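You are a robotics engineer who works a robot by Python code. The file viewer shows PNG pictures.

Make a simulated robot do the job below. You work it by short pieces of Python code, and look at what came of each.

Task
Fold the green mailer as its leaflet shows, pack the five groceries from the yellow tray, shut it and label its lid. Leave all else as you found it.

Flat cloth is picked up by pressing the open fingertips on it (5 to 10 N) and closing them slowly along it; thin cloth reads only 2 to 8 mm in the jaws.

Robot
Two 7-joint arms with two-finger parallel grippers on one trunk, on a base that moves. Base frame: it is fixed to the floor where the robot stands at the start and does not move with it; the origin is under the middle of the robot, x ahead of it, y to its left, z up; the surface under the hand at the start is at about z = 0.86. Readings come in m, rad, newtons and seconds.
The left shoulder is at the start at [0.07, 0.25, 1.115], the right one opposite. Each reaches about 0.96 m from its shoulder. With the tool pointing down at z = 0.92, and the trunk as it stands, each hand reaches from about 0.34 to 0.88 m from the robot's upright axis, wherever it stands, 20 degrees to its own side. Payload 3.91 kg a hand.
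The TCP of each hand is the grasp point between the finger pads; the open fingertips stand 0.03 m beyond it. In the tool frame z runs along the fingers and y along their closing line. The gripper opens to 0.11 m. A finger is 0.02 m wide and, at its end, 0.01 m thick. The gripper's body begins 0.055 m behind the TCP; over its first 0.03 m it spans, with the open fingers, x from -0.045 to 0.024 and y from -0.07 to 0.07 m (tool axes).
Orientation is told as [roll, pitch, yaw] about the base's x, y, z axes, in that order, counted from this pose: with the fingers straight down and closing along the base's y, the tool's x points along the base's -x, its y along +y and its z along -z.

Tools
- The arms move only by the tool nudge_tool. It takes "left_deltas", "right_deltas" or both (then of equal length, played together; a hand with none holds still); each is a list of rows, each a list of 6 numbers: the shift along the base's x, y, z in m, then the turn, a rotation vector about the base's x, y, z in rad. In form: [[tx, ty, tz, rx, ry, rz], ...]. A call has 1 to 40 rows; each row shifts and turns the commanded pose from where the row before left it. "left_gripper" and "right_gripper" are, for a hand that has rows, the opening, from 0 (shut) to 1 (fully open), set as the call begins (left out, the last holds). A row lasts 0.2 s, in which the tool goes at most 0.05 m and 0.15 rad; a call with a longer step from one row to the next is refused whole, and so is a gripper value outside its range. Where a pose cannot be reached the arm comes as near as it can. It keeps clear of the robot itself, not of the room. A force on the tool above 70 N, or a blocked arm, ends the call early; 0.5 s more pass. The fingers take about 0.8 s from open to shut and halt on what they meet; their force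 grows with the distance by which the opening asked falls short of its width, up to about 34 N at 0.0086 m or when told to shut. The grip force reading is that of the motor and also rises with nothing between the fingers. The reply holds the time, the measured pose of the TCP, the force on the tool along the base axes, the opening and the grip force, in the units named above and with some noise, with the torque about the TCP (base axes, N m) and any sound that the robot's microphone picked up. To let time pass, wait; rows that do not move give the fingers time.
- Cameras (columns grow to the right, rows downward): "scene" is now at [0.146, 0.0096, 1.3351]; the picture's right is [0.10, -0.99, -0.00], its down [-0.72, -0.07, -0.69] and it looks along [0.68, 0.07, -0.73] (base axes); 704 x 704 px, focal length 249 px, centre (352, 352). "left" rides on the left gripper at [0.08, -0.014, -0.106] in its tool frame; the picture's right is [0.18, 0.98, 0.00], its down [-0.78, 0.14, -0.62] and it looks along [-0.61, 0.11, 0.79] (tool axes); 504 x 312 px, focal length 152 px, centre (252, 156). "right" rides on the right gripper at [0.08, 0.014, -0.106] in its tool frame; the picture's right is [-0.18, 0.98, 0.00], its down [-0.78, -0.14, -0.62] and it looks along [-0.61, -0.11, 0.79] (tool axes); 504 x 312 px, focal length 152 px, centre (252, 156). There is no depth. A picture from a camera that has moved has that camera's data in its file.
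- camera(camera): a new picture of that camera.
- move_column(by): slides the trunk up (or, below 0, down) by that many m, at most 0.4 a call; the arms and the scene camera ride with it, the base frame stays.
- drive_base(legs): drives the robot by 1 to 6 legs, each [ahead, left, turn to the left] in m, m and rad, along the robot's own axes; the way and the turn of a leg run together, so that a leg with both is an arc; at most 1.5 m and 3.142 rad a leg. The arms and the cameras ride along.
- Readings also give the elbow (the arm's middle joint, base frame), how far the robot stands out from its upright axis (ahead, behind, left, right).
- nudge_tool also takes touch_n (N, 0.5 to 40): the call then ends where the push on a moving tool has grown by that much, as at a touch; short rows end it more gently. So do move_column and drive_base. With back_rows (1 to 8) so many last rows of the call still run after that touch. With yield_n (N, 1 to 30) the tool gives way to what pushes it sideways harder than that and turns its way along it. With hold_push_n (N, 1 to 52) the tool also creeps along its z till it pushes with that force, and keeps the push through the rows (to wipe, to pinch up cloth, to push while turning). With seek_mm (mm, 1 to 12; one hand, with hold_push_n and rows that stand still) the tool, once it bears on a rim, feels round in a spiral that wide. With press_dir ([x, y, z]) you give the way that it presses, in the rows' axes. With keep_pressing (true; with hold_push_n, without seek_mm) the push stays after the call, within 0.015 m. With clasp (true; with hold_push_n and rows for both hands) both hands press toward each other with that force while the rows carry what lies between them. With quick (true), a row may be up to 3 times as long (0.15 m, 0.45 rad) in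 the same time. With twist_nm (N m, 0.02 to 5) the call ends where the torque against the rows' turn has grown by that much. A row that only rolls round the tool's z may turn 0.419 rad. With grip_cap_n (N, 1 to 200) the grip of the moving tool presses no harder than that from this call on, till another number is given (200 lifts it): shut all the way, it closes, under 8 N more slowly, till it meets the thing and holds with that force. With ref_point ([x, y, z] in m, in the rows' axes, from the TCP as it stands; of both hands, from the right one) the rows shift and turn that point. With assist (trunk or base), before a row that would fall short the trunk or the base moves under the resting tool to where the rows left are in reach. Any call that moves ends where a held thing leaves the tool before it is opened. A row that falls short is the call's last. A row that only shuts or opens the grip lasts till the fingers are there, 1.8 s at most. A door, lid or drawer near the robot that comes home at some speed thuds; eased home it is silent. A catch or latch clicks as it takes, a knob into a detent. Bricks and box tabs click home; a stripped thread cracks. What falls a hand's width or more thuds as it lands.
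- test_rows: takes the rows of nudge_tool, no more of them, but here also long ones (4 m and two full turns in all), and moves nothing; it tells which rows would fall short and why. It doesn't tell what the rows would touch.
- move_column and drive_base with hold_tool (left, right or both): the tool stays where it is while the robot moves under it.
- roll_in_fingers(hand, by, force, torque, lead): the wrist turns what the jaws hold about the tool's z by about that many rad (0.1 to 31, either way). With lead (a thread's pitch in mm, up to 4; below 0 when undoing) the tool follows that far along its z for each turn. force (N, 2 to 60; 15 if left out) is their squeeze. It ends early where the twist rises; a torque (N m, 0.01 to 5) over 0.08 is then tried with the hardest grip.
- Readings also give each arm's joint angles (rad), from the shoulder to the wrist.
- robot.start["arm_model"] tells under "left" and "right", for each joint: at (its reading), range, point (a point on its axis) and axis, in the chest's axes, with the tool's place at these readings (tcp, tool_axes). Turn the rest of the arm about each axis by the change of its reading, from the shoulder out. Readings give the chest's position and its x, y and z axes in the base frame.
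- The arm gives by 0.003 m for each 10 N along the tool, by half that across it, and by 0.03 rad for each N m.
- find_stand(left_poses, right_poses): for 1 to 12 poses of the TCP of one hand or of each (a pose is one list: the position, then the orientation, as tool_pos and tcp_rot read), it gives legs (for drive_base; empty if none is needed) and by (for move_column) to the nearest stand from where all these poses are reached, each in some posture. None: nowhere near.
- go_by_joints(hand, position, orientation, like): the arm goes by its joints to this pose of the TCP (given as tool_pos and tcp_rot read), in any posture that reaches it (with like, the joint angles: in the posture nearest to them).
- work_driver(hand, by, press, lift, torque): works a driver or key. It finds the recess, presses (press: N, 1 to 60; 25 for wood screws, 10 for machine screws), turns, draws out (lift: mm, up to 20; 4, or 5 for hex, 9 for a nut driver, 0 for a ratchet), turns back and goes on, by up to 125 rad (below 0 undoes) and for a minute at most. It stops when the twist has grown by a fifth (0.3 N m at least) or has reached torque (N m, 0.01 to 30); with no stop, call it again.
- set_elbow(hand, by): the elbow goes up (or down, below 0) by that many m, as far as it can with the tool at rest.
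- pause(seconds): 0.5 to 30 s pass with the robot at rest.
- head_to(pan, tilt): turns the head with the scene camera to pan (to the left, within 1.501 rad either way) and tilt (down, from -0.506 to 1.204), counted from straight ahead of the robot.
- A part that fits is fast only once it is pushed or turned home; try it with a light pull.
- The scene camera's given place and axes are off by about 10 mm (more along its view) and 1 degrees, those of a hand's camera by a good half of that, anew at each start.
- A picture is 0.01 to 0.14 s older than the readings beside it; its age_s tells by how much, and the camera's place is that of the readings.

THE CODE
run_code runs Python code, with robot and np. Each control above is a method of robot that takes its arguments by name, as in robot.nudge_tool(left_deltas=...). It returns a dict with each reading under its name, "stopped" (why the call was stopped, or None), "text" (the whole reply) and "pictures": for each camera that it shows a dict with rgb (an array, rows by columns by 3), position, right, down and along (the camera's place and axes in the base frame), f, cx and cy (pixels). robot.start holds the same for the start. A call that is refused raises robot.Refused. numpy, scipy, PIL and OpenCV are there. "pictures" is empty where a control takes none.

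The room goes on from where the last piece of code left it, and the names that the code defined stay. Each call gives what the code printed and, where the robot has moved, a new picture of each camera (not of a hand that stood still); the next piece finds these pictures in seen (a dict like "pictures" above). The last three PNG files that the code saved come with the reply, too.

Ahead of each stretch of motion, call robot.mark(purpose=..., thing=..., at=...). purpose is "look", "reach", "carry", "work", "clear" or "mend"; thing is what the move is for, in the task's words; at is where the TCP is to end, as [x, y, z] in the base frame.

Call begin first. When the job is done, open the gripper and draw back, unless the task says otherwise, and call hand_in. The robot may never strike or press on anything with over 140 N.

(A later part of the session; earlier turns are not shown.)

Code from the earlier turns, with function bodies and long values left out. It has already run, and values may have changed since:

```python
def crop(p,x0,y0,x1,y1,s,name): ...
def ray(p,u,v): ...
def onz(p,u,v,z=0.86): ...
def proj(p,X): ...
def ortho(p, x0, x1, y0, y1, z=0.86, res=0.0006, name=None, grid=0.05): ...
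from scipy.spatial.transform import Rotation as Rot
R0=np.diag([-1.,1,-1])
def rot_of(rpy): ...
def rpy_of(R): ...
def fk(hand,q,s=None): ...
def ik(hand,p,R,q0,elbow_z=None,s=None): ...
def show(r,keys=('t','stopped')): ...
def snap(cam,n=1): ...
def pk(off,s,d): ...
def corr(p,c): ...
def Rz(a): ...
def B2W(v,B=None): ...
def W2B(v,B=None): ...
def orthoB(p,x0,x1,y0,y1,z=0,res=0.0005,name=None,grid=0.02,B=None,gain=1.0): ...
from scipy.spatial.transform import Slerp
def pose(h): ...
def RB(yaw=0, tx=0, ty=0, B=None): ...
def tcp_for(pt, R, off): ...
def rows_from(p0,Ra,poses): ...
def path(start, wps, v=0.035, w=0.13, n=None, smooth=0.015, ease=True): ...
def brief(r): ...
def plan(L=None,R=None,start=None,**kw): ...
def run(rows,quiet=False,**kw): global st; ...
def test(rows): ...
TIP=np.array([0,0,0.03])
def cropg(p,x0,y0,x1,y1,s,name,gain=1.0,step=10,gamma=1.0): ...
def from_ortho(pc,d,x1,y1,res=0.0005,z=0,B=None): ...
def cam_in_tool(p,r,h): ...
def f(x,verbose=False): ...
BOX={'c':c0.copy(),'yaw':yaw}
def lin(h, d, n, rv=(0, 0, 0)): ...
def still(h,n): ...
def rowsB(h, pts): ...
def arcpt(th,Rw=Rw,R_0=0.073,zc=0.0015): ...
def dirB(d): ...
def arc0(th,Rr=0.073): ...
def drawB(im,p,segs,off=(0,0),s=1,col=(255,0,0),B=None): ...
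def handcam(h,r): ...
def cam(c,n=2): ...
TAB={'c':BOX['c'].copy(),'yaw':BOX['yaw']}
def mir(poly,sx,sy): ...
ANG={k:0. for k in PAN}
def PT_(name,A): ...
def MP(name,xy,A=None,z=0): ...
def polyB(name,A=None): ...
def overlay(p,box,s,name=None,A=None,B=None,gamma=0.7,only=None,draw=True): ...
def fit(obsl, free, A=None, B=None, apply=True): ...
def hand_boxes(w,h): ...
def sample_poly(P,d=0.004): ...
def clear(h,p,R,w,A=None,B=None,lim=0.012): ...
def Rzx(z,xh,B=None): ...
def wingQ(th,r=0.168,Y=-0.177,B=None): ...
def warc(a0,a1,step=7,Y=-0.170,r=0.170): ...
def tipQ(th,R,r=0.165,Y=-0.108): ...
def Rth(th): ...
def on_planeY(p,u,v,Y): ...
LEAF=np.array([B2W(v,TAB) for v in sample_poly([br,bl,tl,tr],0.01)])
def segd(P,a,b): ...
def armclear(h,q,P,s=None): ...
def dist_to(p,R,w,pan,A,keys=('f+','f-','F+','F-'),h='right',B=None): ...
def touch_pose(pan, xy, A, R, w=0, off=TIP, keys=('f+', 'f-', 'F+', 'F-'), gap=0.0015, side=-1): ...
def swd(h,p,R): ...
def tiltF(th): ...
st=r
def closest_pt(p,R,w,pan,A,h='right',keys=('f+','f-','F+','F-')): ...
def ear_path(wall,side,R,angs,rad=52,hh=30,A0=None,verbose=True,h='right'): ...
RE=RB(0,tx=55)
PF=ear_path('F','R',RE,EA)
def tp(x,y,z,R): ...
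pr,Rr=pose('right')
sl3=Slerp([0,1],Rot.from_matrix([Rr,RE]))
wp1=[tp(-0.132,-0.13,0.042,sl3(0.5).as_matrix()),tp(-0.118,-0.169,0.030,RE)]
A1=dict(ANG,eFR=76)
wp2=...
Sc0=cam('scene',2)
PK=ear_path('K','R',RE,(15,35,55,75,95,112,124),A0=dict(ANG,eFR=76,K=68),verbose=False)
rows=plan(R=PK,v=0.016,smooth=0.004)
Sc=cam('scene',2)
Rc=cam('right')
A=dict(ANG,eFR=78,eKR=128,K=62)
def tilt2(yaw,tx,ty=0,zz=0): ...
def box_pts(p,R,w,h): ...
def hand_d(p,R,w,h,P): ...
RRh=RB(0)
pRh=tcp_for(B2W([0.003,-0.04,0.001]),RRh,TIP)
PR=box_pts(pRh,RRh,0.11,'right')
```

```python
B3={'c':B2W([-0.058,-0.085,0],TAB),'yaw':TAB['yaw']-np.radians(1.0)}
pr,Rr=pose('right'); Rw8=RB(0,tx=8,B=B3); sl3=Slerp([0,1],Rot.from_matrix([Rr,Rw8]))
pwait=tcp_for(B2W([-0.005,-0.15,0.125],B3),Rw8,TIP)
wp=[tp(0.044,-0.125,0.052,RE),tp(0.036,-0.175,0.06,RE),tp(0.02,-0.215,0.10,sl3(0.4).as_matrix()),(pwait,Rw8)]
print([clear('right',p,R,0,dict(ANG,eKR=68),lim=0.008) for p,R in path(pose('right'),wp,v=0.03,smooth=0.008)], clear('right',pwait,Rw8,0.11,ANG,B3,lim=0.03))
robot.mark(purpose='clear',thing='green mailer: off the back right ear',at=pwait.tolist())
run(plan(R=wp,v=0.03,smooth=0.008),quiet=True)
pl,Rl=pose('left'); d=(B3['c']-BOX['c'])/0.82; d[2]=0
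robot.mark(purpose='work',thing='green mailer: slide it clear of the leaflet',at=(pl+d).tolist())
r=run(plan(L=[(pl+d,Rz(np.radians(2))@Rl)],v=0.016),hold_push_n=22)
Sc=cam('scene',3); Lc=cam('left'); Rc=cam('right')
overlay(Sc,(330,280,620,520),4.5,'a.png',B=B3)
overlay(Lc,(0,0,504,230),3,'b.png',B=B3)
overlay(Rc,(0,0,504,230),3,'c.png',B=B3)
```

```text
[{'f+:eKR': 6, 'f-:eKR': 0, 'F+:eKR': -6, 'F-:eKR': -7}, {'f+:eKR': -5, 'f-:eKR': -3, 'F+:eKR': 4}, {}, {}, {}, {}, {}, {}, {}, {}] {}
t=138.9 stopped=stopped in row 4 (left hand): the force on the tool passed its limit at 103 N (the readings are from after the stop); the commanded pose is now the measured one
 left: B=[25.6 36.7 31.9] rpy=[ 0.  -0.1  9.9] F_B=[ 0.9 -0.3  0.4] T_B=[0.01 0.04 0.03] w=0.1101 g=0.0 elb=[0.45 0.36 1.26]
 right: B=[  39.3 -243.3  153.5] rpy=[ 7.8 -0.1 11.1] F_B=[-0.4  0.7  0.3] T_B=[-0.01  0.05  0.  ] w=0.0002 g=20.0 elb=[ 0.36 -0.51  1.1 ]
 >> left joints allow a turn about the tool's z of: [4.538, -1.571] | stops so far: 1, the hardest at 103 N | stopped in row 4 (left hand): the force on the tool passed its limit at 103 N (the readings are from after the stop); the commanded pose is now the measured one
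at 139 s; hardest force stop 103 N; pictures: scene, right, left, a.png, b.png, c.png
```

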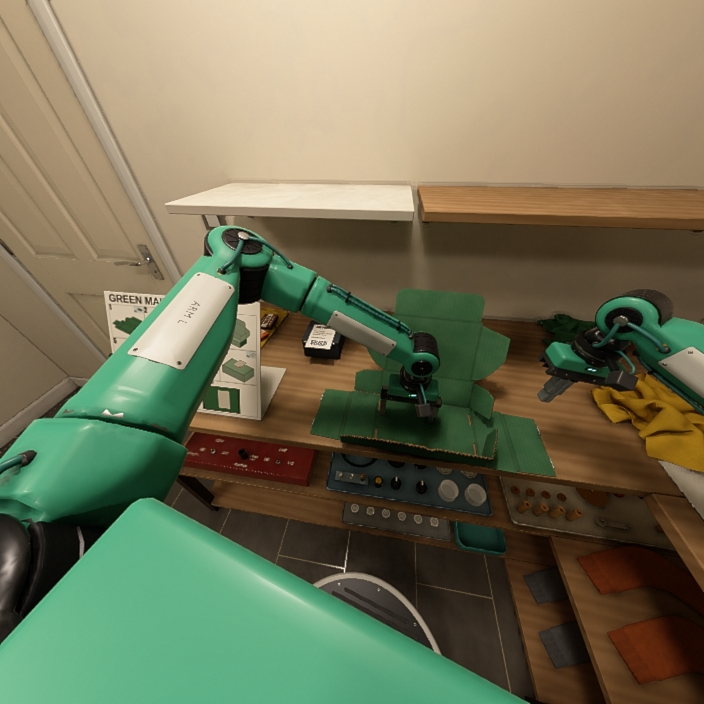

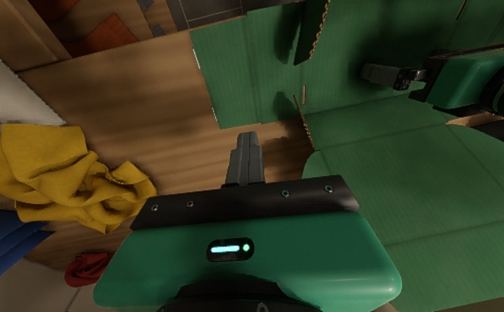

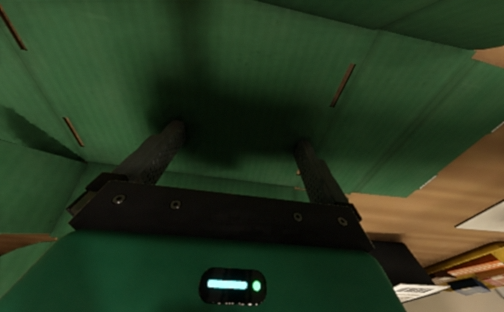

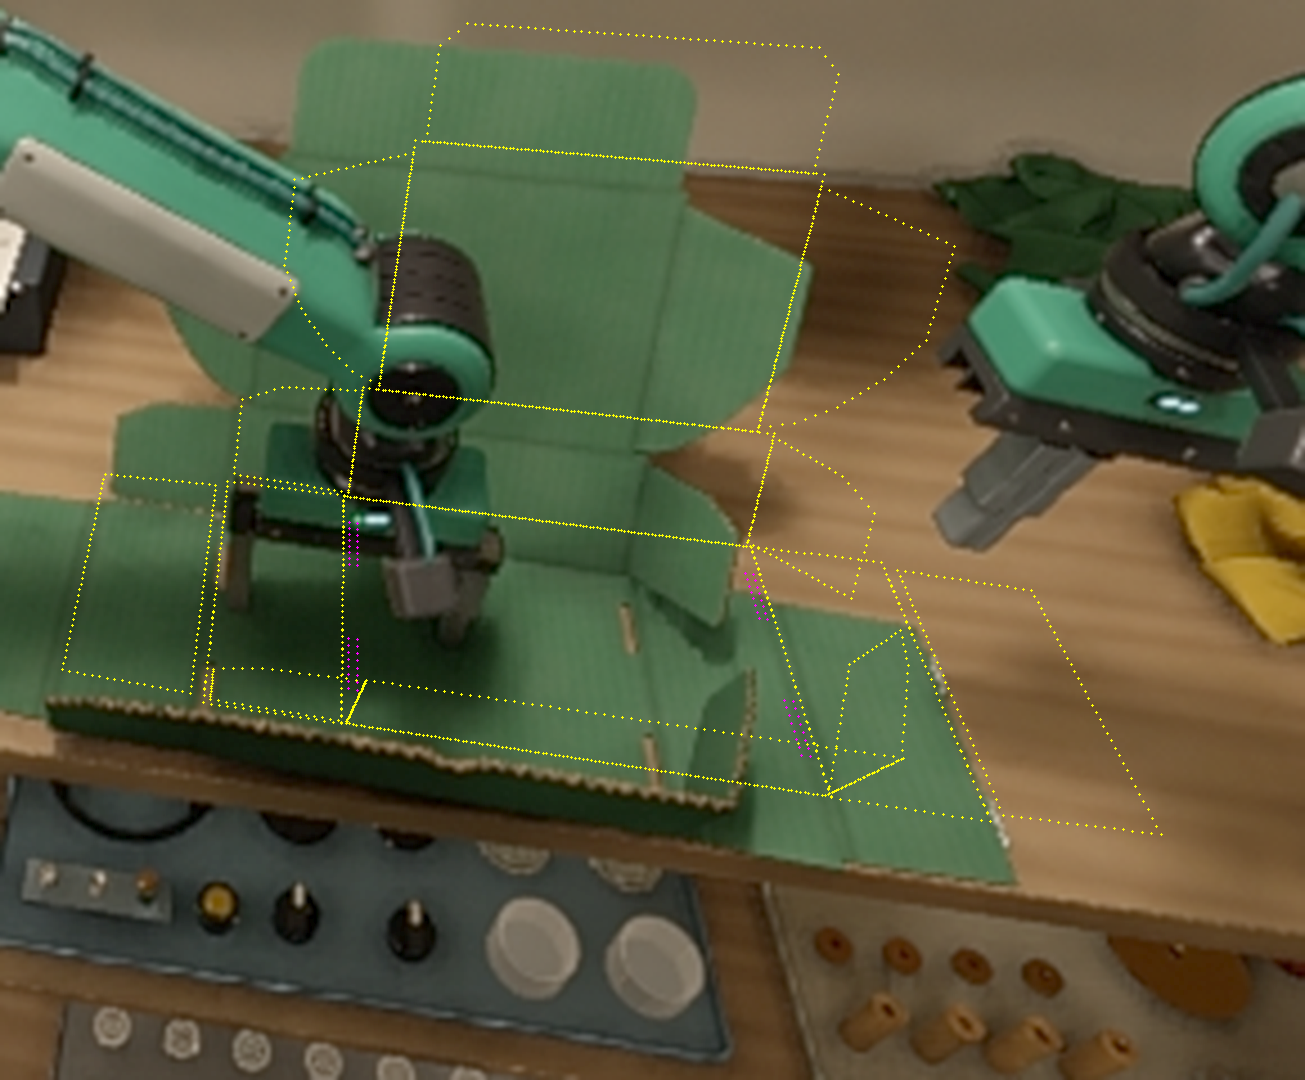

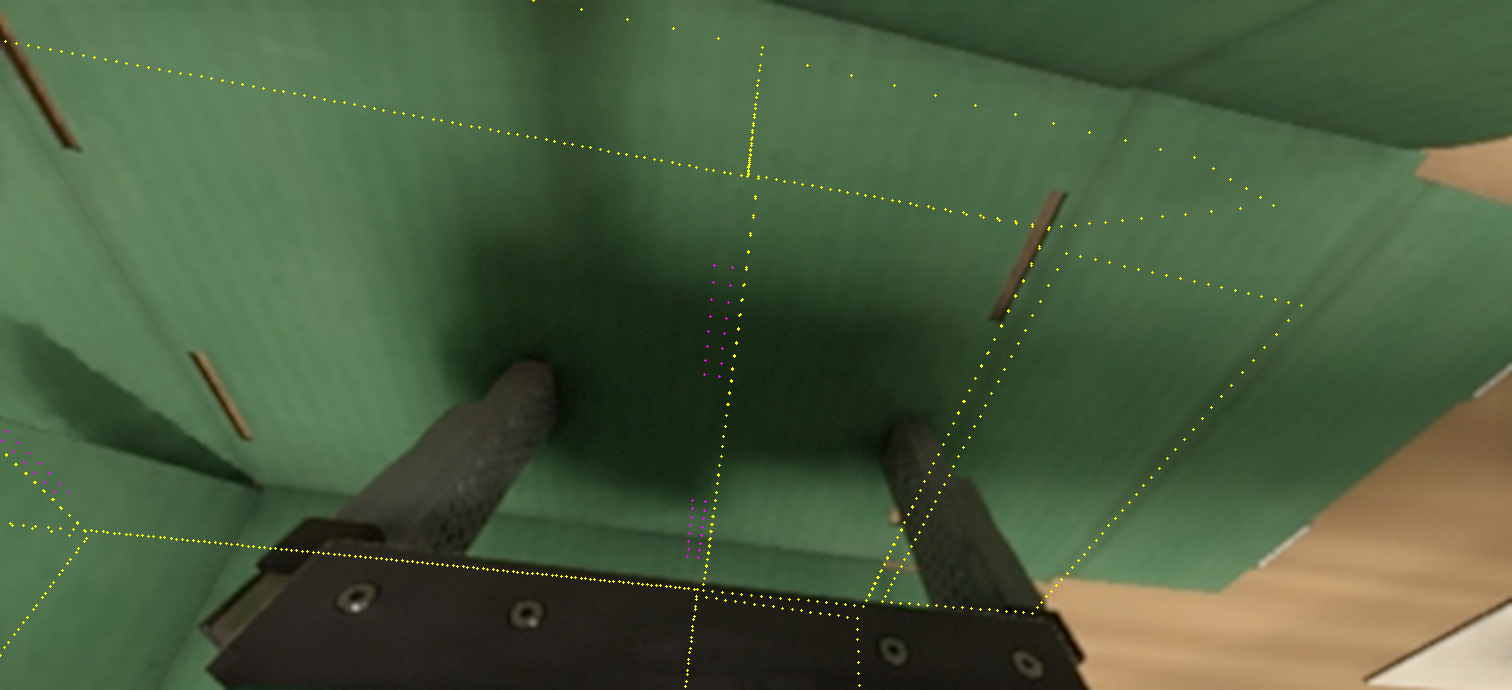

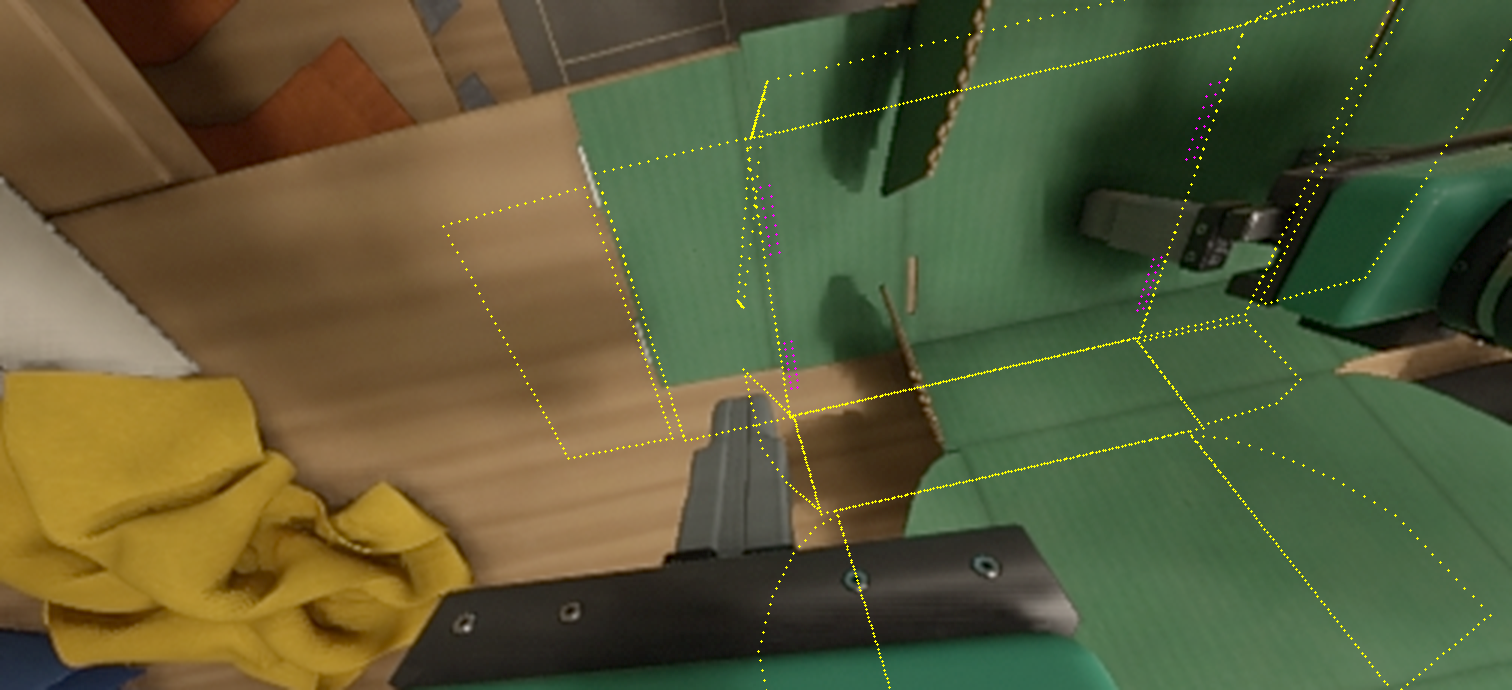

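```python
fit([(Sc,(330,280),4.5,[('base',(42,-117),(628,628)),('base',(-42,-117),(653,761)),('iR',(-72.5,-277.5),(1015,883)),('iR',(72.5,-277.5),(910,626)),('eKR',(136,-194),(737,550)),('eKR',(85,-194),(720,627)),('eFR',(-136,-194),(752,672)),('F',(-152.5,-120.5),(738,804)),('lid',(308,-111),(688,196)),('eKL',(136,194),(118,418))]),
     (Lc,(0,0),3,[('base',(-42,117),(1028,256)),('base',(42,-117),(221,395)),('iL',(72.5,277.5),(1222,592))]),
     (Rc,(0,0),3,[('iR',(-72.5,-277.5),(569,96)),('iR',(72.5,-277.5),(670,386)),('base',(42,-117),(912,285)),('eFR',(-85,-194),(885,195)),('eFR',(-136,-194),(930,176)),('eKR',(136,-194),(884,287))])],['pose','F','K','eFR','eKR'])
RP=RB(-90); pP=B2W([-0.083,-0.055,0.046])
pr,Rr=pose('right'); sl3=Slerp([0,1],Rot.from_matrix([Rr,RP]))
wpR=[(B2W([-0.05,-0.14,0.15]),sl3(0.65).as_matrix()),(B2W([-0.086,-0.06,0.125]),RP),(B2W([-0.085,-0.055,0.09]),RP),(pP,RP)]
RLe=RB(0,tx=-52); pl,Rl=pose('left'); sl2=Slerp([0,1],Rot.from_matrix([Rl,RLe]))
wpL=[(pl+[0,0,0.085],Rl),tp(-0.04,0.12,0.11,sl2(0.4).as_matrix()),tp(-0.125,0.15,0.105,sl2(0.8).as_matrix())]
a=path(pose('right'),wpR); b=path(pose('left'),wpL,n=len(a)); q=np.array(st['left_joint angles'])
for (p,R),(p2,R2) in zip(a,b):
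    q=ik('left',p2,R2,q); print(clear('right',p,R,0.05,lim=0.008),clear('left',p2,R2,0.11,lim=0.008),round(hand_d(p2,R2,0.11,'left',box_pts(p,R,0.05,'right')),3),armclear('left',q,LEAF))
test(plan(L=wpL,R=wpR))
```

```text
res [-0.2 -0.2  0.   0.9  0.2 -0.   0.4 -0.2  1.7  5.8 -0.7  5.5 -1.  -1.  -0.8 -0.4  6.7  5.  -1.3  1.8  1.3  0.5 -0.9  2.6  1.5  0.   0.2 -0.4 -2.3 -0.2  0.
 -0.3 -0.4 -0.6 -0.3 -0.8  5.9 10.7]
{'F': np.float64(77.2), 'K': np.float64(73.8), 'eFR': np.float64(72.8), 'eKR': np.float64(64.3)} pose in table frame [-89.1  -5.3   0. ] -1.9
{} {} 0.151 {'upper': np.float64(0.11), 'fore': np.float64(0.11), 'hand': np.float64(0.301)}
{} {} 0.131 {'upper': np.float64(0.119), 'fore': np.float64(0.118), 'hand': np.float64(0.302)}
{} {} 0.113 {'upper': np.float64(0.128), 'fore': np.float64(0.126), 'hand': np.float64(0.302)}
{} {} 0.099 {'upper': np.float64(0.137), 'fore': np.float64(0.135), 'hand': np.float64(0.303)}
{} {} 0.093 {'upper': np.float64(0.144), 'fore': np.float64(0.14), 'hand': np.float64(0.298)}
{} {} 0.101 {'upper': np.float64(0.146), 'fore': np.float64(0.134), 'hand': np.float64(0.28)}
{} {} 0.106 {'upper': np.float64(0.148), 'fore': np.float64(0.126), 'hand': np.float64(0.258)}
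{} {} 0.102 {'upper': np.float64(0.151), 'fore': np.float64(0.121), 'hand': np.float64(0.237)}
{} {} 0.097 {'upper': np.float64(0.154), 'fore': np.float64(0.12), 'hand': np.float64(0.217)}
{} {} 0.089 {'upper': np.float64(0.159), 'fore': np.float64(0.124), 'hand': np.float64(0.198)}
{} {} 0.081 {'upper': np.float64(0.163), 'fore': np.float64(0.13), 'hand': np.float64(0.183)}
{} {} 0.072 {'upper': np.float64(0.167), 'fore': np.float64(0.136), 'hand': np.float64(0.174)}
{} {} 0.065 {'upper': np.float64(0.174), 'fore': np.float64(0.144), 'hand': np.float64(0.166)}
{} {} 0.052 {'upper': np.float64(0.183), 'fore': np.float64(0.151), 'hand': np.float64(0.159)}
{} {} 0.05 {'upper': np.float64(0.194), 'fore': np.float64(0.157), 'hand': np.float64(0.155)}
{} {} 0.057 {'upper': np.float64(0.2), 'fore': np.float64(0.16), 'hand': np.float64(0.153)}
{'left_deltas': 16, 'right_deltas': 16} every row is in reach
at 139 s; pictures: scene
```

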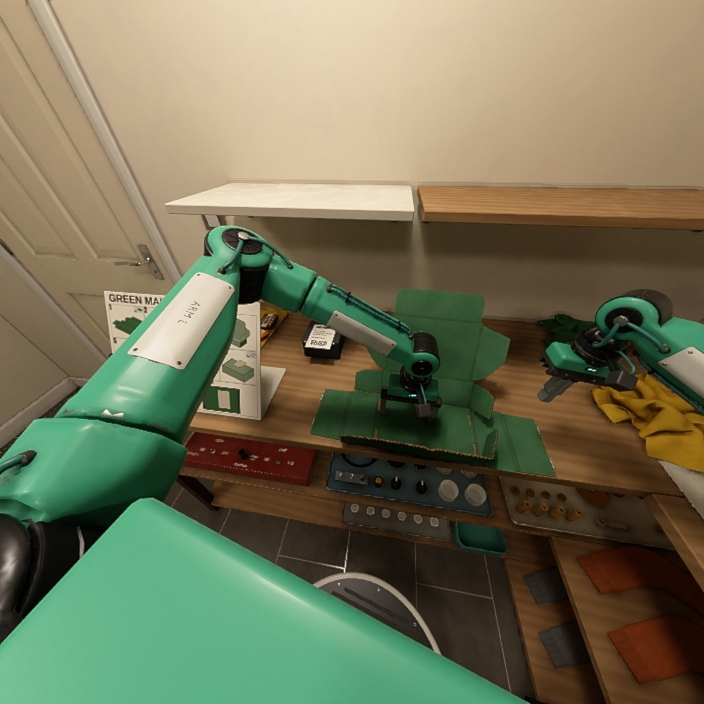

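```python
fit([(Sc,(330,280),4.5,[('base',(42,-117),(628,628)),('base',(-42,-117),(653,761)),('iR',(-72.5,-277.5),(1015,883)),('iR',(72.5,-277.5),(910,626)),('eKR',(136,-194),(737,550)),('eKR',(85,-194),(720,627)),('eFR',(-136,-194),(752,672)),('F',(-152.5,-120.5),(738,804)),('lid',(308,-111),(688,196)),('eKL',(136,194),(118,418))]),
     (Lc,(0,0),3,[('base',(-42,117),(1028,256)),('base',(42,-117),(221,395)),('iL',(72.5,277.5),(1222,592))]),
     (Rc,(0,0),3,[('iR',(-72.5,-277.5),(569,96)),('iR',(72.5,-277.5),(670,386)),('base',(42,-117),(912,285)),('eFR',(-85,-194),(885,195)),('eFR',(-136,-194),(930,176)),('eKR',(85,-194),(884,287))])],['pose','F','K','eFR','eKR'])
RP=RB(-90); pP=B2W([-0.083,-0.055,0.046])
wpR=[(B2W([-0.05,-0.14,0.15]),sl3(0.65).as_matrix()),(B2W([-0.087,-0.06,0.125]),RP),(B2W([-0.086,-0.055,0.09]),RP),(pP,RP)]
robot.mark(purpose='reach',thing='green mailer: pinch the front wall',at=pP.tolist())
r=run(plan(L=wpL,R=wpR),right_gripper=0.5,left_gripper=0.0)
r=run(still('right',4),right_gripper=0.0)
Sc=cam('scene',3); Rc=cam('right')
overlay(Sc,(330,280,620,520),4.5,'a.png',A=dict(ANG,F=90))
overlay(Rc,(0,0,504,230),3,'c.png',A=dict(ANG,F=90))
```

```text
res [-0.1 -0.2  0.1  0.8  0.3 -0.2  0.4 -0.3  0.4 -2.5 -0.3 -0.1 -0.9 -1.1 -0.6 -0.3 -0.3 -0.4 -0.5 -0.1  0.8  0.7 -1.1  2.8  1.3  0.1  0.1 -0.  -2.3  0.  -0.1
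 -0.1 -0.4 -0.3 -0.3 -0.8 -1.2 -2.5]
{'F': np.float64(76.9), 'K': np.float64(60.8), 'eFR': np.float64(73.0), 'eKR': np.float64(66.8)} pose in table frame [-88.8  -5.7   0. ] -1.88
t=143.1 stopped=None
 left: B=[-126.4  172.4  127.8] rpy=[-41.5  -0.1  10.3] F_B=[0.5 0.6 0.7] T_B=[-0.   -0.01  0.  ] w=0.0002 g=26.7 elb=[0.24 0.61 1.22]
 right: B=[-83.2 -53.3  49.3] rpy=[ -0.5  -0.1 -79.4] F_B=[ 0.2  0.1 -0.3] T_B=[-0.02 -0.04  0.03] w=0.0546 g=0.2 elb=[ 0.41 -0.44  1.08]
 >> left joints allow a turn about the tool's z of: [4.538, -1.571] | right joints allow a turn about the tool's z of: [3.316, -2.793] | stops so far: 1, the hardest at 103 N
t=144.5 stopped=None
 left: B=[-126.5  172.4  127.8] rpy=[-41.5  -0.1  10.3] F_B=[-0.3  0.8  0.3] T_B=[ 0.   -0.04 -0.01] w=0.0002 g=26.9 elb=[0.24 0.61 1.22]
 right: B=[-84.2 -53.1  49.1] rpy=[ -0.1  -0.1 -79.3] F_B=[-1.2 -1.   2.4] T_B=[-0.03 -0.07  0.04] w=0.0026 g=34.3 elb=[ 0.4  -0.44  1.08]
 >> right joints allow a turn about the tool's z of: [3.316, -2.793] | stops so far: 1, the hardest at 103 N
at 145 s; pictures: scene, right, left, a.png, c.png
```

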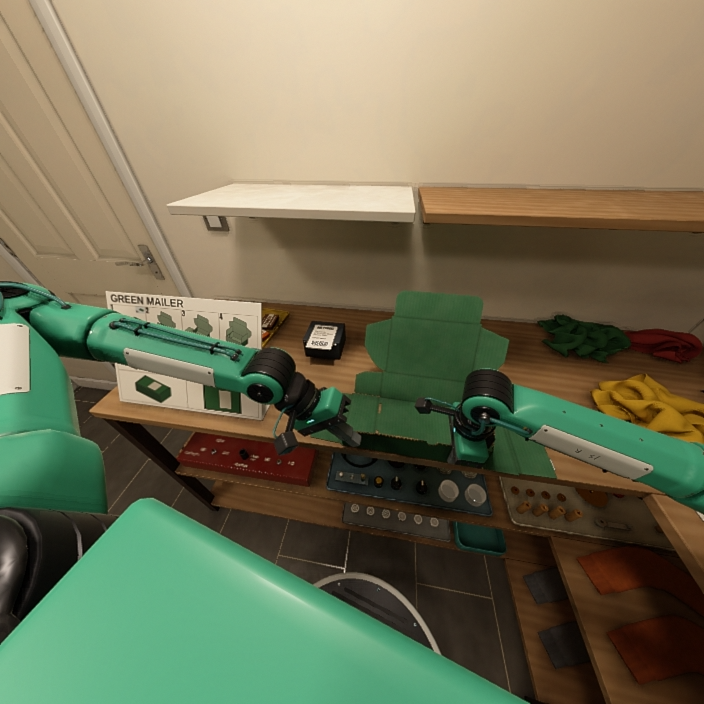

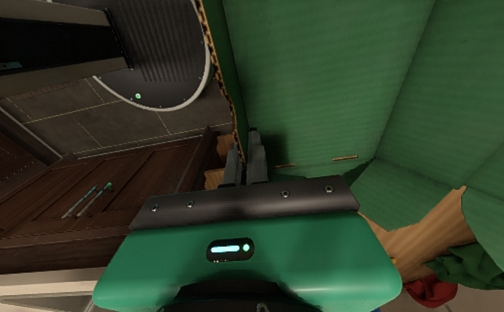

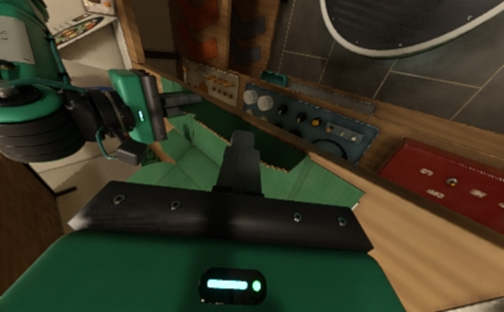

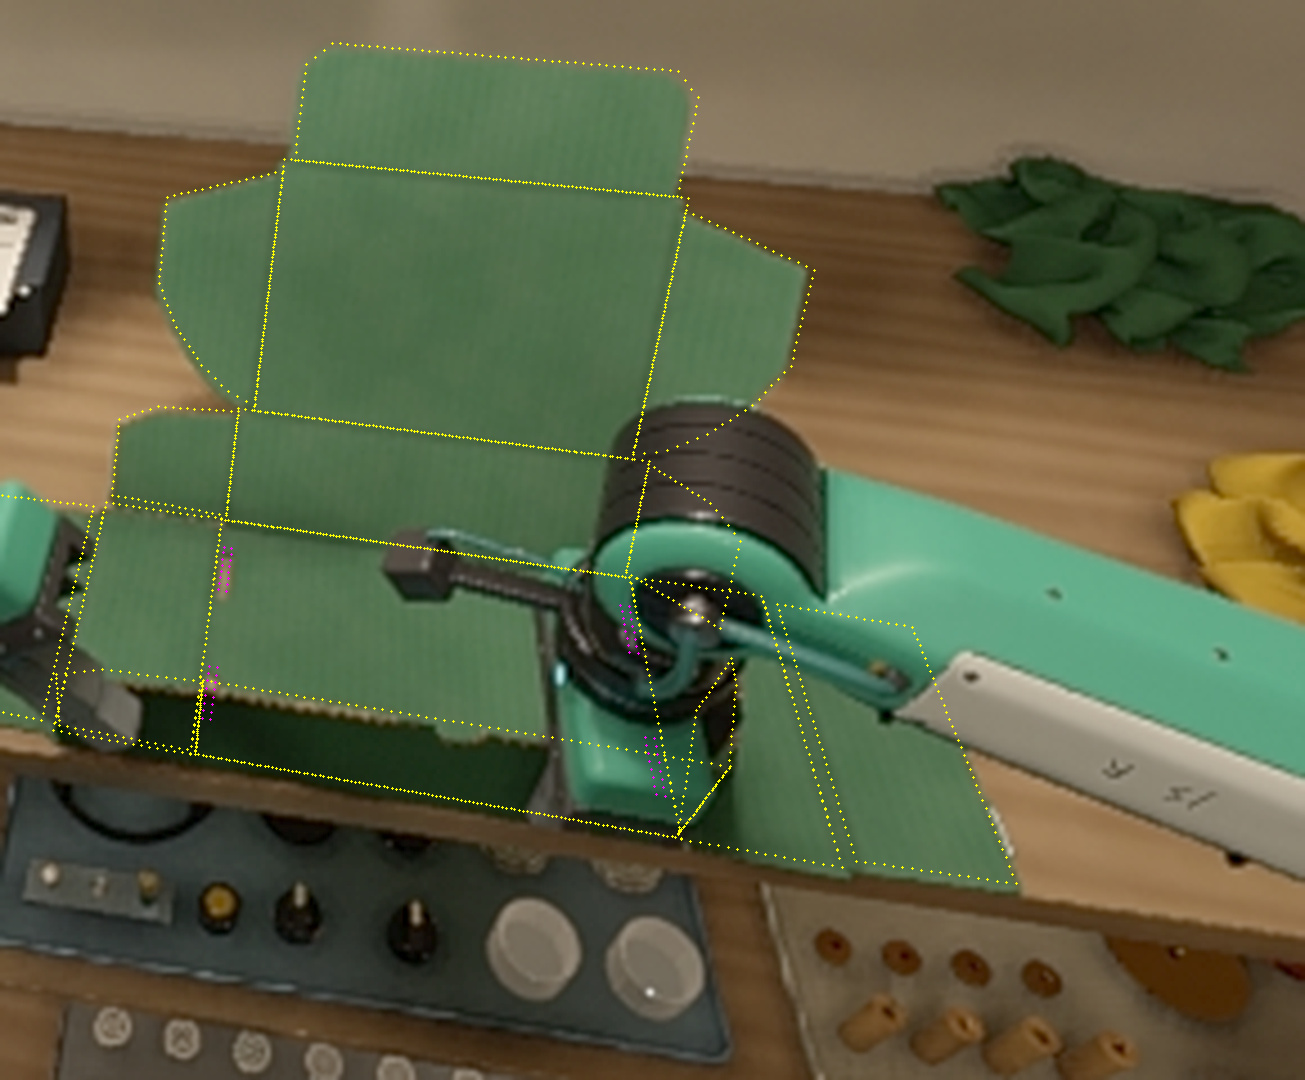

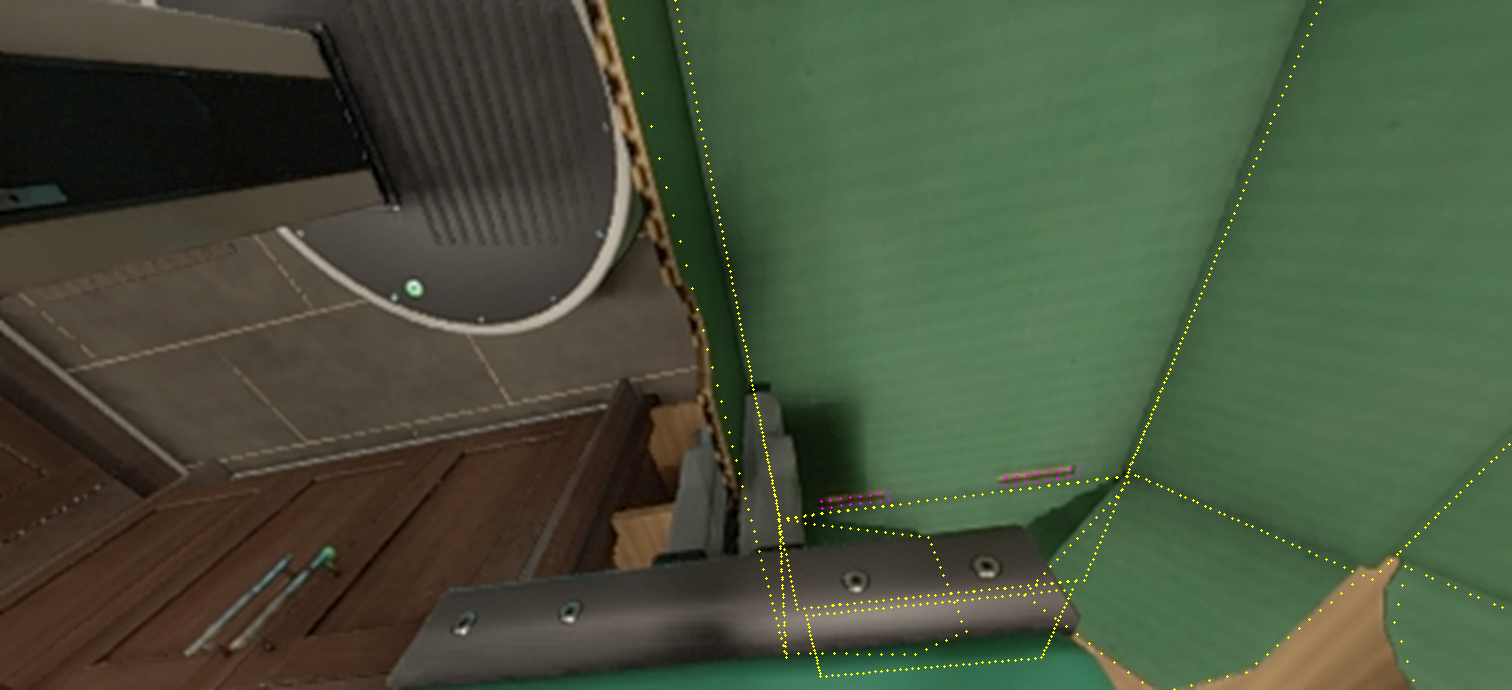

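```python
BOX['c']=BOX['c']+Rz(BOX['yaw'])@np.array([-0.002,0,0])
pr,Rr=pose('right'); rel=W2B(pr); dyaw=B3['yaw']-BOX['yaw']
pn=B2W(rel,B3); Rn_=Rz(dyaw)@Rr
RLe=RB(0,tx=-52,B=B3)
def tp(x,y,z,R,B=None): return (tcp_for(B2W([x,y,z],B),R,TIP),R)
wpL=[tp(-0.125,0.18,0.085,RLe,B3),tp(-0.108,0.172,0.032,RLe,B3)]
wpR=[(pr+[0,0,0.002],Rr),(pn+[0,0,0.002],Rn_),(pn+[0,0,0.001],Rn_)]
rows=plan(L=wpL,R=wpR,v=0.014,smooth=0.003); test(rows)
robot.mark(purpose='carry',thing='green mailer: slide it clear of the leaflet',at=pn.tolist())
r=run(rows,quiet=True)
BOX.update(c=B3['c'].copy(),yaw=B3['yaw'])
r=run(still('right',4),hold_push_n=10,keep_pressing=True)
ANG.update(F=90,K=61.5)
Sc=cam('scene',3); Rc=cam('right'); Lc=cam('left')
overlay(Sc,(330,270,620,510),4.5,'a.png')
overlay(Lc,(0,0,504,230),3,'b.png')
overlay(Rc,(0,0,504,230),3,'c.png')
```

```text
{'left_deltas': 10, 'right_deltas': 10} every row is in reach
t=148.0 stopped=None
 left: B=[-107.7  195.8   48.8] rpy=[-51.7   0.3  11.1] F_B=[ 0.7  0.3 -0.4] T_B=[ 0.03 -0.04  0.03] w=0.0002 g=26.5 elb=[0.31 0.57 1.17]
 right: B=[-83.1 -53.7  49.5] rpy=[ -0.1  -0.1 -78.6] F_B=[-1.  -1.1  8.7] T_B=[0.01 0.02 0.03] w=0.0026 g=34.4 elb=[ 0.38 -0.49  1.1 ]
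 >> right joints allow a turn about the tool's z of: [3.665, -2.443] | stops so far: 1, the hardest at 103 N
at 148 s; pictures: scene, right, left, a.png, b.png, c.png
```

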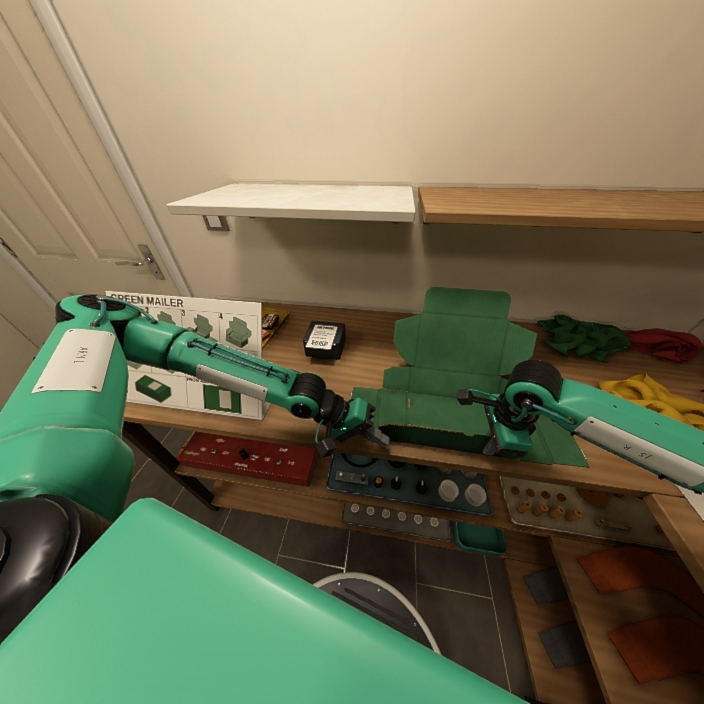

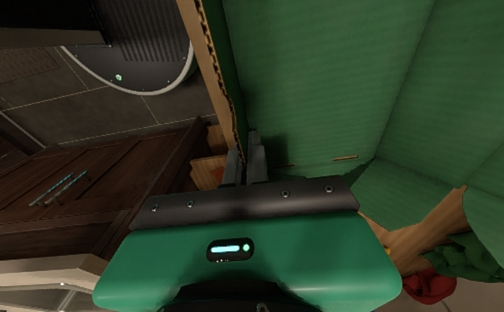

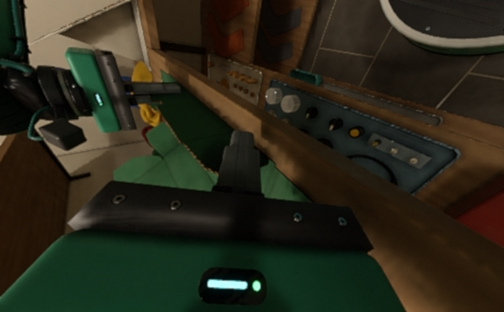

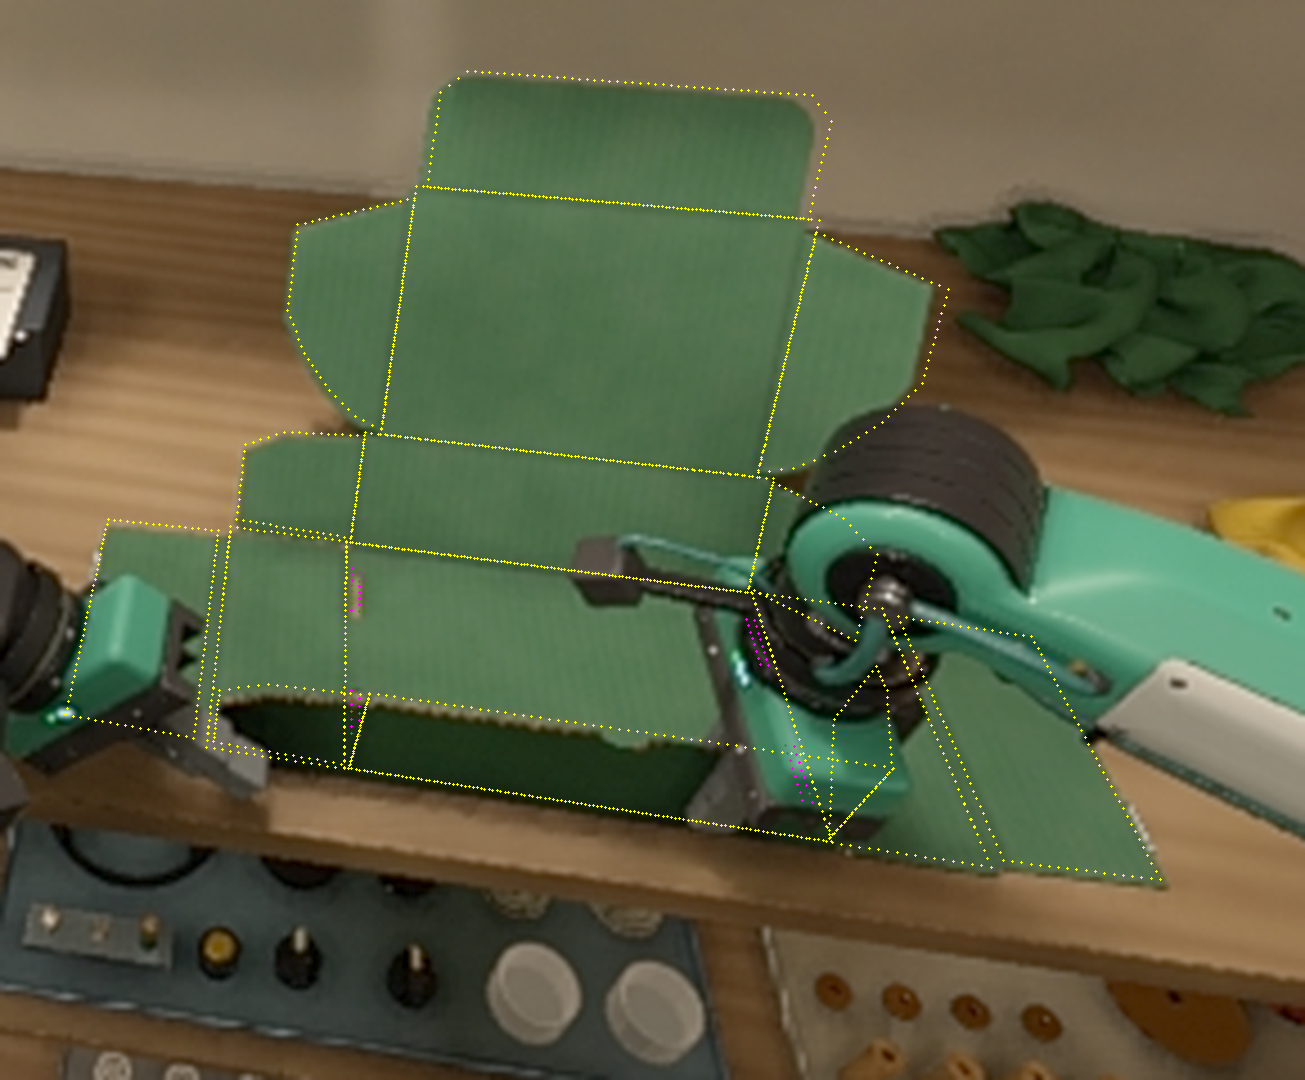

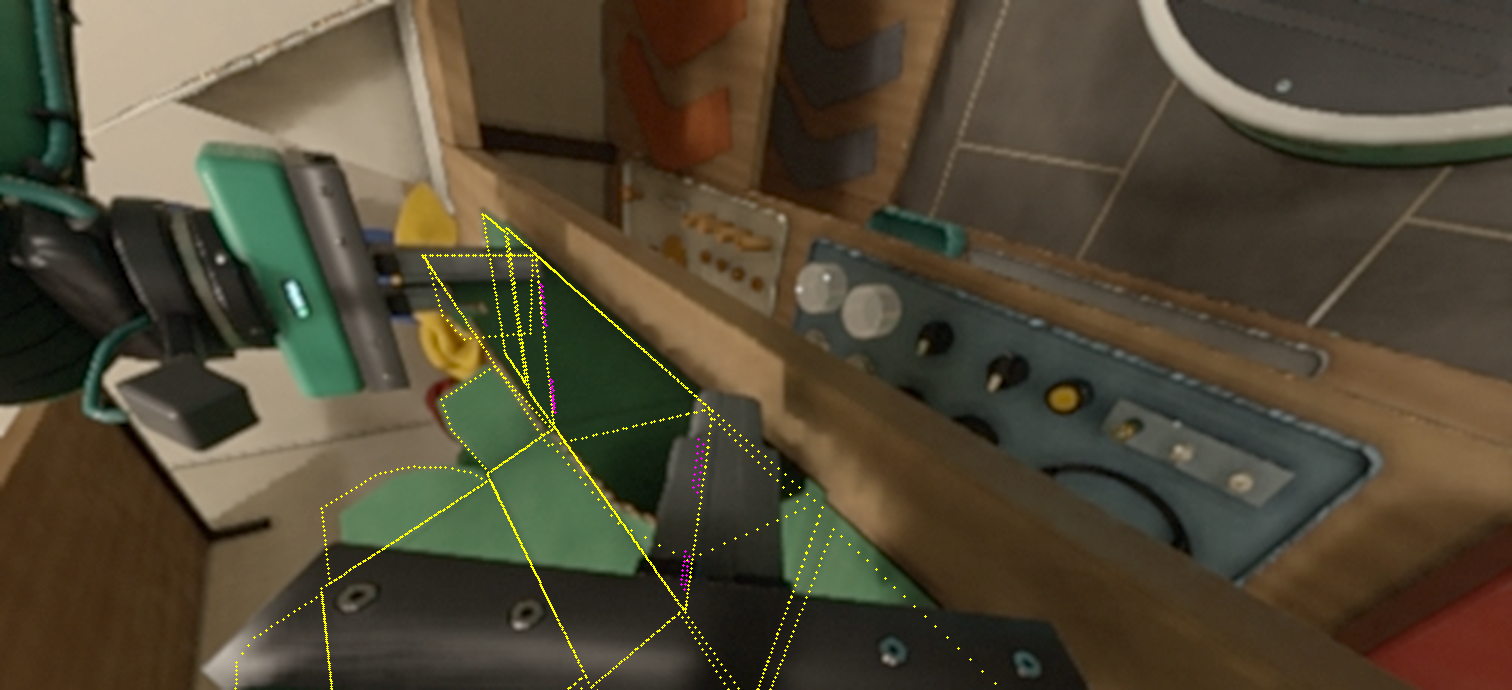

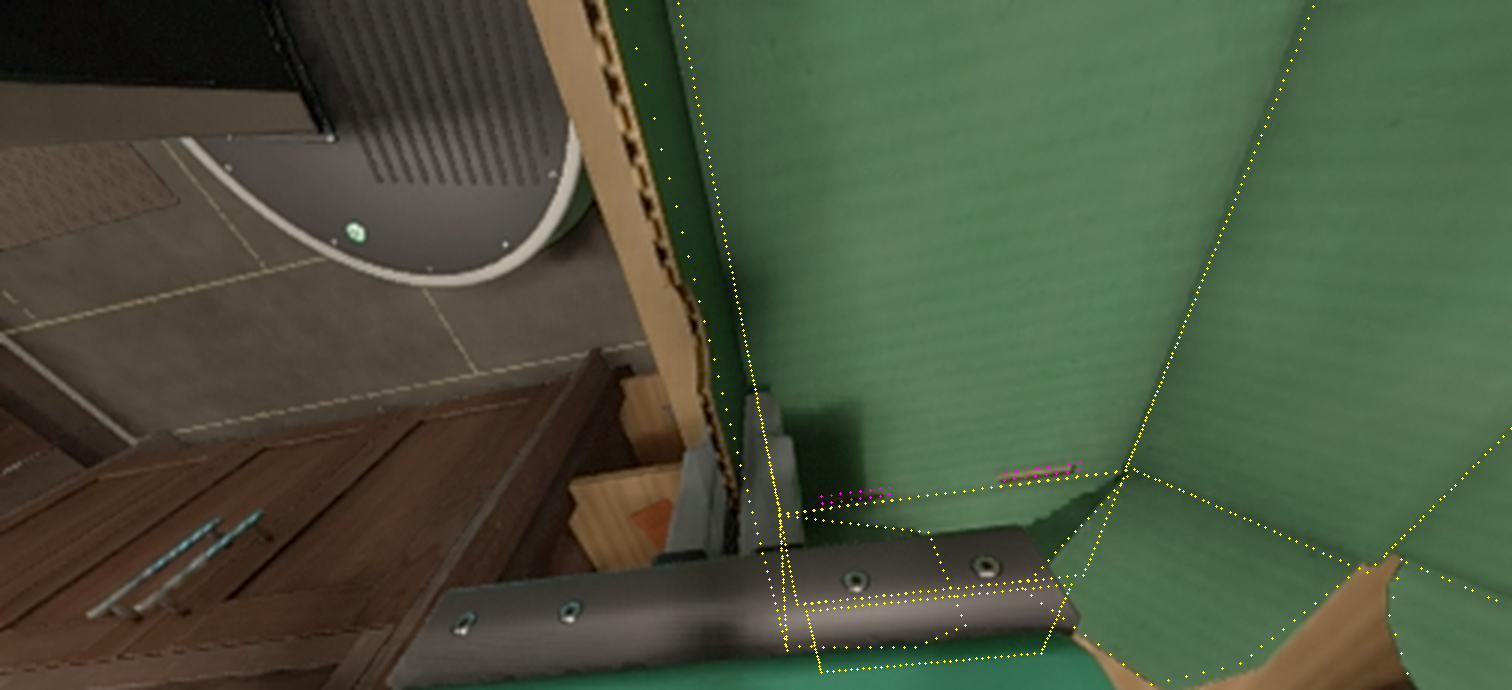

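```python
BOX['c']=BOX['c']+Rz(BOX['yaw'])@np.array([-0.002,0,0]); ANG.update(K=60)
RLe=RB(0,tx=-52)
PFL=[(touch_pose('eFL',(-79-30,120.5+52),dict(ANG,eFL=e),RLe),RLe) for e in(0,15,35,55,75,95,112,130)]
A1=dict(ANG,eFL=73)
wp2=[tp(-0.026,0.125,0.036,RLe),tp(-0.022,0.175,0.04,RLe),tp(0.03,0.217,0.04,RLe),tp(0.115,0.218,0.036,RLe),tp(0.138,0.20,0.030,RLe),tp(0.136,0.172,0.027,RLe)]
PKL=ear_path('K','L',RLe,(15,35,55,75,95,112,128),A0=dict(A1,K=66),h='left')
print([clear('left',p,R,0,A1,lim=0.008) for p,R in path(PFL[-1],wp2,v=0.03,smooth=0.008)])
q=np.array(st['left_joint angles']); PR=box_pts(*pose('right'),0.003,'right')
for p,R in PFL+wp2+PKL:
    q=ik('left',p,R,q); print((W2B(p+R@TIP)*1000).round(),q.round(2),armclear('left',q,LEAF),round(hand_d(p,R,0,'left',PR),3))
test(plan(L=PFL+wp2+PKL,v=0.03))
```

```text
eKL 15 K 82 F 1.5 [ 83. 174.  30.] {}
eKL 35 K 78 F 1.4 [ 67. 171.  33.] {}
eKL 55 K 74 F 1.3 [ 54. 161.  39.] {}
eKL 75 K 69 F 1.2 [ 45. 144.  45.] {}
eKL 95 K 64 F 1.6 [ 45. 124.  50.] {}
eKL 112 K 59 F 1.5 [ 50. 109.  52.] {}
eKL 128 K 55 F 1.4 [58. 95. 51.] {}
[{'f+:eFL': -1, 'f-:eFL': 2, 'F+:eFL': -4, 'F-:eFL': -8}, {'f+:eFL': 0, 'f-:eFL': -3}, {}, {}, {}, {}, {}, {}, {}, {}, {}]
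[-92. 172.  30.] [ 1.55  0.96 -2.07  2.2   1.45 -0.27  1.33] {'upper': np.float64(0.129), 'fore': np.float64(0.076), 'hand': np.float64(0.101)} 0.141
[-78. 174.  30.] [ 1.54  0.96 -2.05  2.16  1.58 -0.28  1.2 ] {'upper': np.float64(0.128), 'fore': np.float64(0.068), 'hand': np.float64(0.095)} 0.142
[-60. 171.  30.] [ 1.52  0.95 -2.    2.11  1.69 -0.31  1.09] {'upper': np.float64(0.123), 'fore': np.float64(0.058), 'hand': np.float64(0.094)} 0.139
[-43. 160.  30.] [ 1.5   0.92 -1.97  2.06  1.75 -0.33  1.04] {'upper': np.float64(0.114), 'fore': np.float64(0.049), 'hand': np.float64(0.103)} 0.129
[-31. 144.  30.] [ 1.5   0.87 -1.95  2.01  1.77 -0.33  1.05] {'upper': np.float64(0.102), 'fore': np.float64(0.045), 'hand': np.float64(0.12)} 0.112
[-26. 124.  30.] [ 1.51  0.81 -1.96  1.98  1.74 -0.32  1.1 ] {'upper': np.float64(0.093), 'fore': np.float64(0.044), 'hand': np.float64(0.139)} 0.093
[-27. 111.  30.] [ 1.52  0.77 -1.97  1.97  1.7  -0.3   1.16] {'upper': np.float64(0.087), 'fore': np.float64(0.041), 'hand': np.float64(0.152)} 0.079
[-31.  97.  30.] [ 1.53  0.73 -1.99  1.97  1.63 -0.28  1.26] {'upper': np.float64(0.082), 'fore': np.float64(0.039), 'hand': np.float64(0.167)} 0.065
[-26. 125.  36.] [ 1.51  0.82 -1.94  1.99  1.74 -0.33  1.11] {'upper': np.float64(0.094), 'fore': np.float64(0.046), 'hand': np.float64(0.139)} 0.093
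[-22. 175.  40.] [ 1.45  0.96 -1.87  2.01  1.88 -0.41  0.89] {'upper': np.float64(0.119), 'fore': np.float64(0.038), 'hand': np.float64(0.089)} 0.143
[ 30. 217.  40.] [ 1.37  1.01 -1.73  1.87  2.1  -0.57  0.61] {'upper': np.float64(0.126), 'fore': np.float64(-0.004), 'hand': np.float64(0.047)} 0.194
[115. 218.  36.] [ 1.32  0.89 -1.63  1.57  2.24 -0.72  0.43] {'upper': np.float64(0.094), 'fore': np.float64(-0.048), 'hand': np.float64(0.066)} 0.234
[138. 200.  30.] [ 1.32  0.82 -1.62  1.47  2.26 -0.74  0.41] {'upper': np.float64(0.077), 'fore': np.float64(-0.05), 'hand': np.float64(0.095)} 0.236
[136. 172.  27.] [ 1.32  0.77 -1.64  1.47  2.24 -0.71  0.45] {'upper': np.float64(0.067), 'fore': np.float64(-0.039), 'hand': np.float64(0.116)} 0.213
[ 83. 174.  30.] [ 1.35  0.85 -1.7   1.67  2.16 -0.6   0.56] {'upper': np.float64(0.086), 'fore': np.float64(-0.019), 'hand': np.float64(0.092)} 0.18
[ 67. 171.  33.] [ 1.37  0.86 -1.72  1.72  2.13 -0.57  0.61] {'upper': np.float64(0.09), 'fore': np.float64(-0.01), 'hand': np.float64(0.093)} 0.168
[ 54. 161.  39.] [ 1.4   0.86 -1.75  1.77  2.09 -0.54  0.68] {'upper': np.float64(0.092), 'fore': np.float64(0.001), 'hand': np.float64(0.102)} 0.153
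[ 45. 144.  45.] [ 1.43  0.83 -1.78  1.79  2.05 -0.5   0.75] {'upper': np.float64(0.089), 'fore': np.float64(0.011), 'hand': np.float64(0.12)} 0.134
[ 45. 124.  50.] [ 1.45  0.79 -1.8   1.79  2.03 -0.48  0.8 ] {'upper': np.float64(0.082), 'fore': np.float64(0.017), 'hand': np.float64(0.14)} 0.117
[ 50. 109.  52.] [ 1.46  0.75 -1.8   1.76  2.03 -0.48  0.82] {'upper': np.float64(0.076), 'fore': np.float64(0.016), 'hand': np.float64(0.155)} 0.11
[58. 95. 51.] [ 1.46  0.71 -1.79  1.72  2.03 -0.49  0.82] {'upper': np.float64(0.069), 'fore': np.float64(0.009), 'hand': np.float64(0.169)} 0.107
{'left_deltas': 21} every row is in reach
at 148 s; pictures: scene
```

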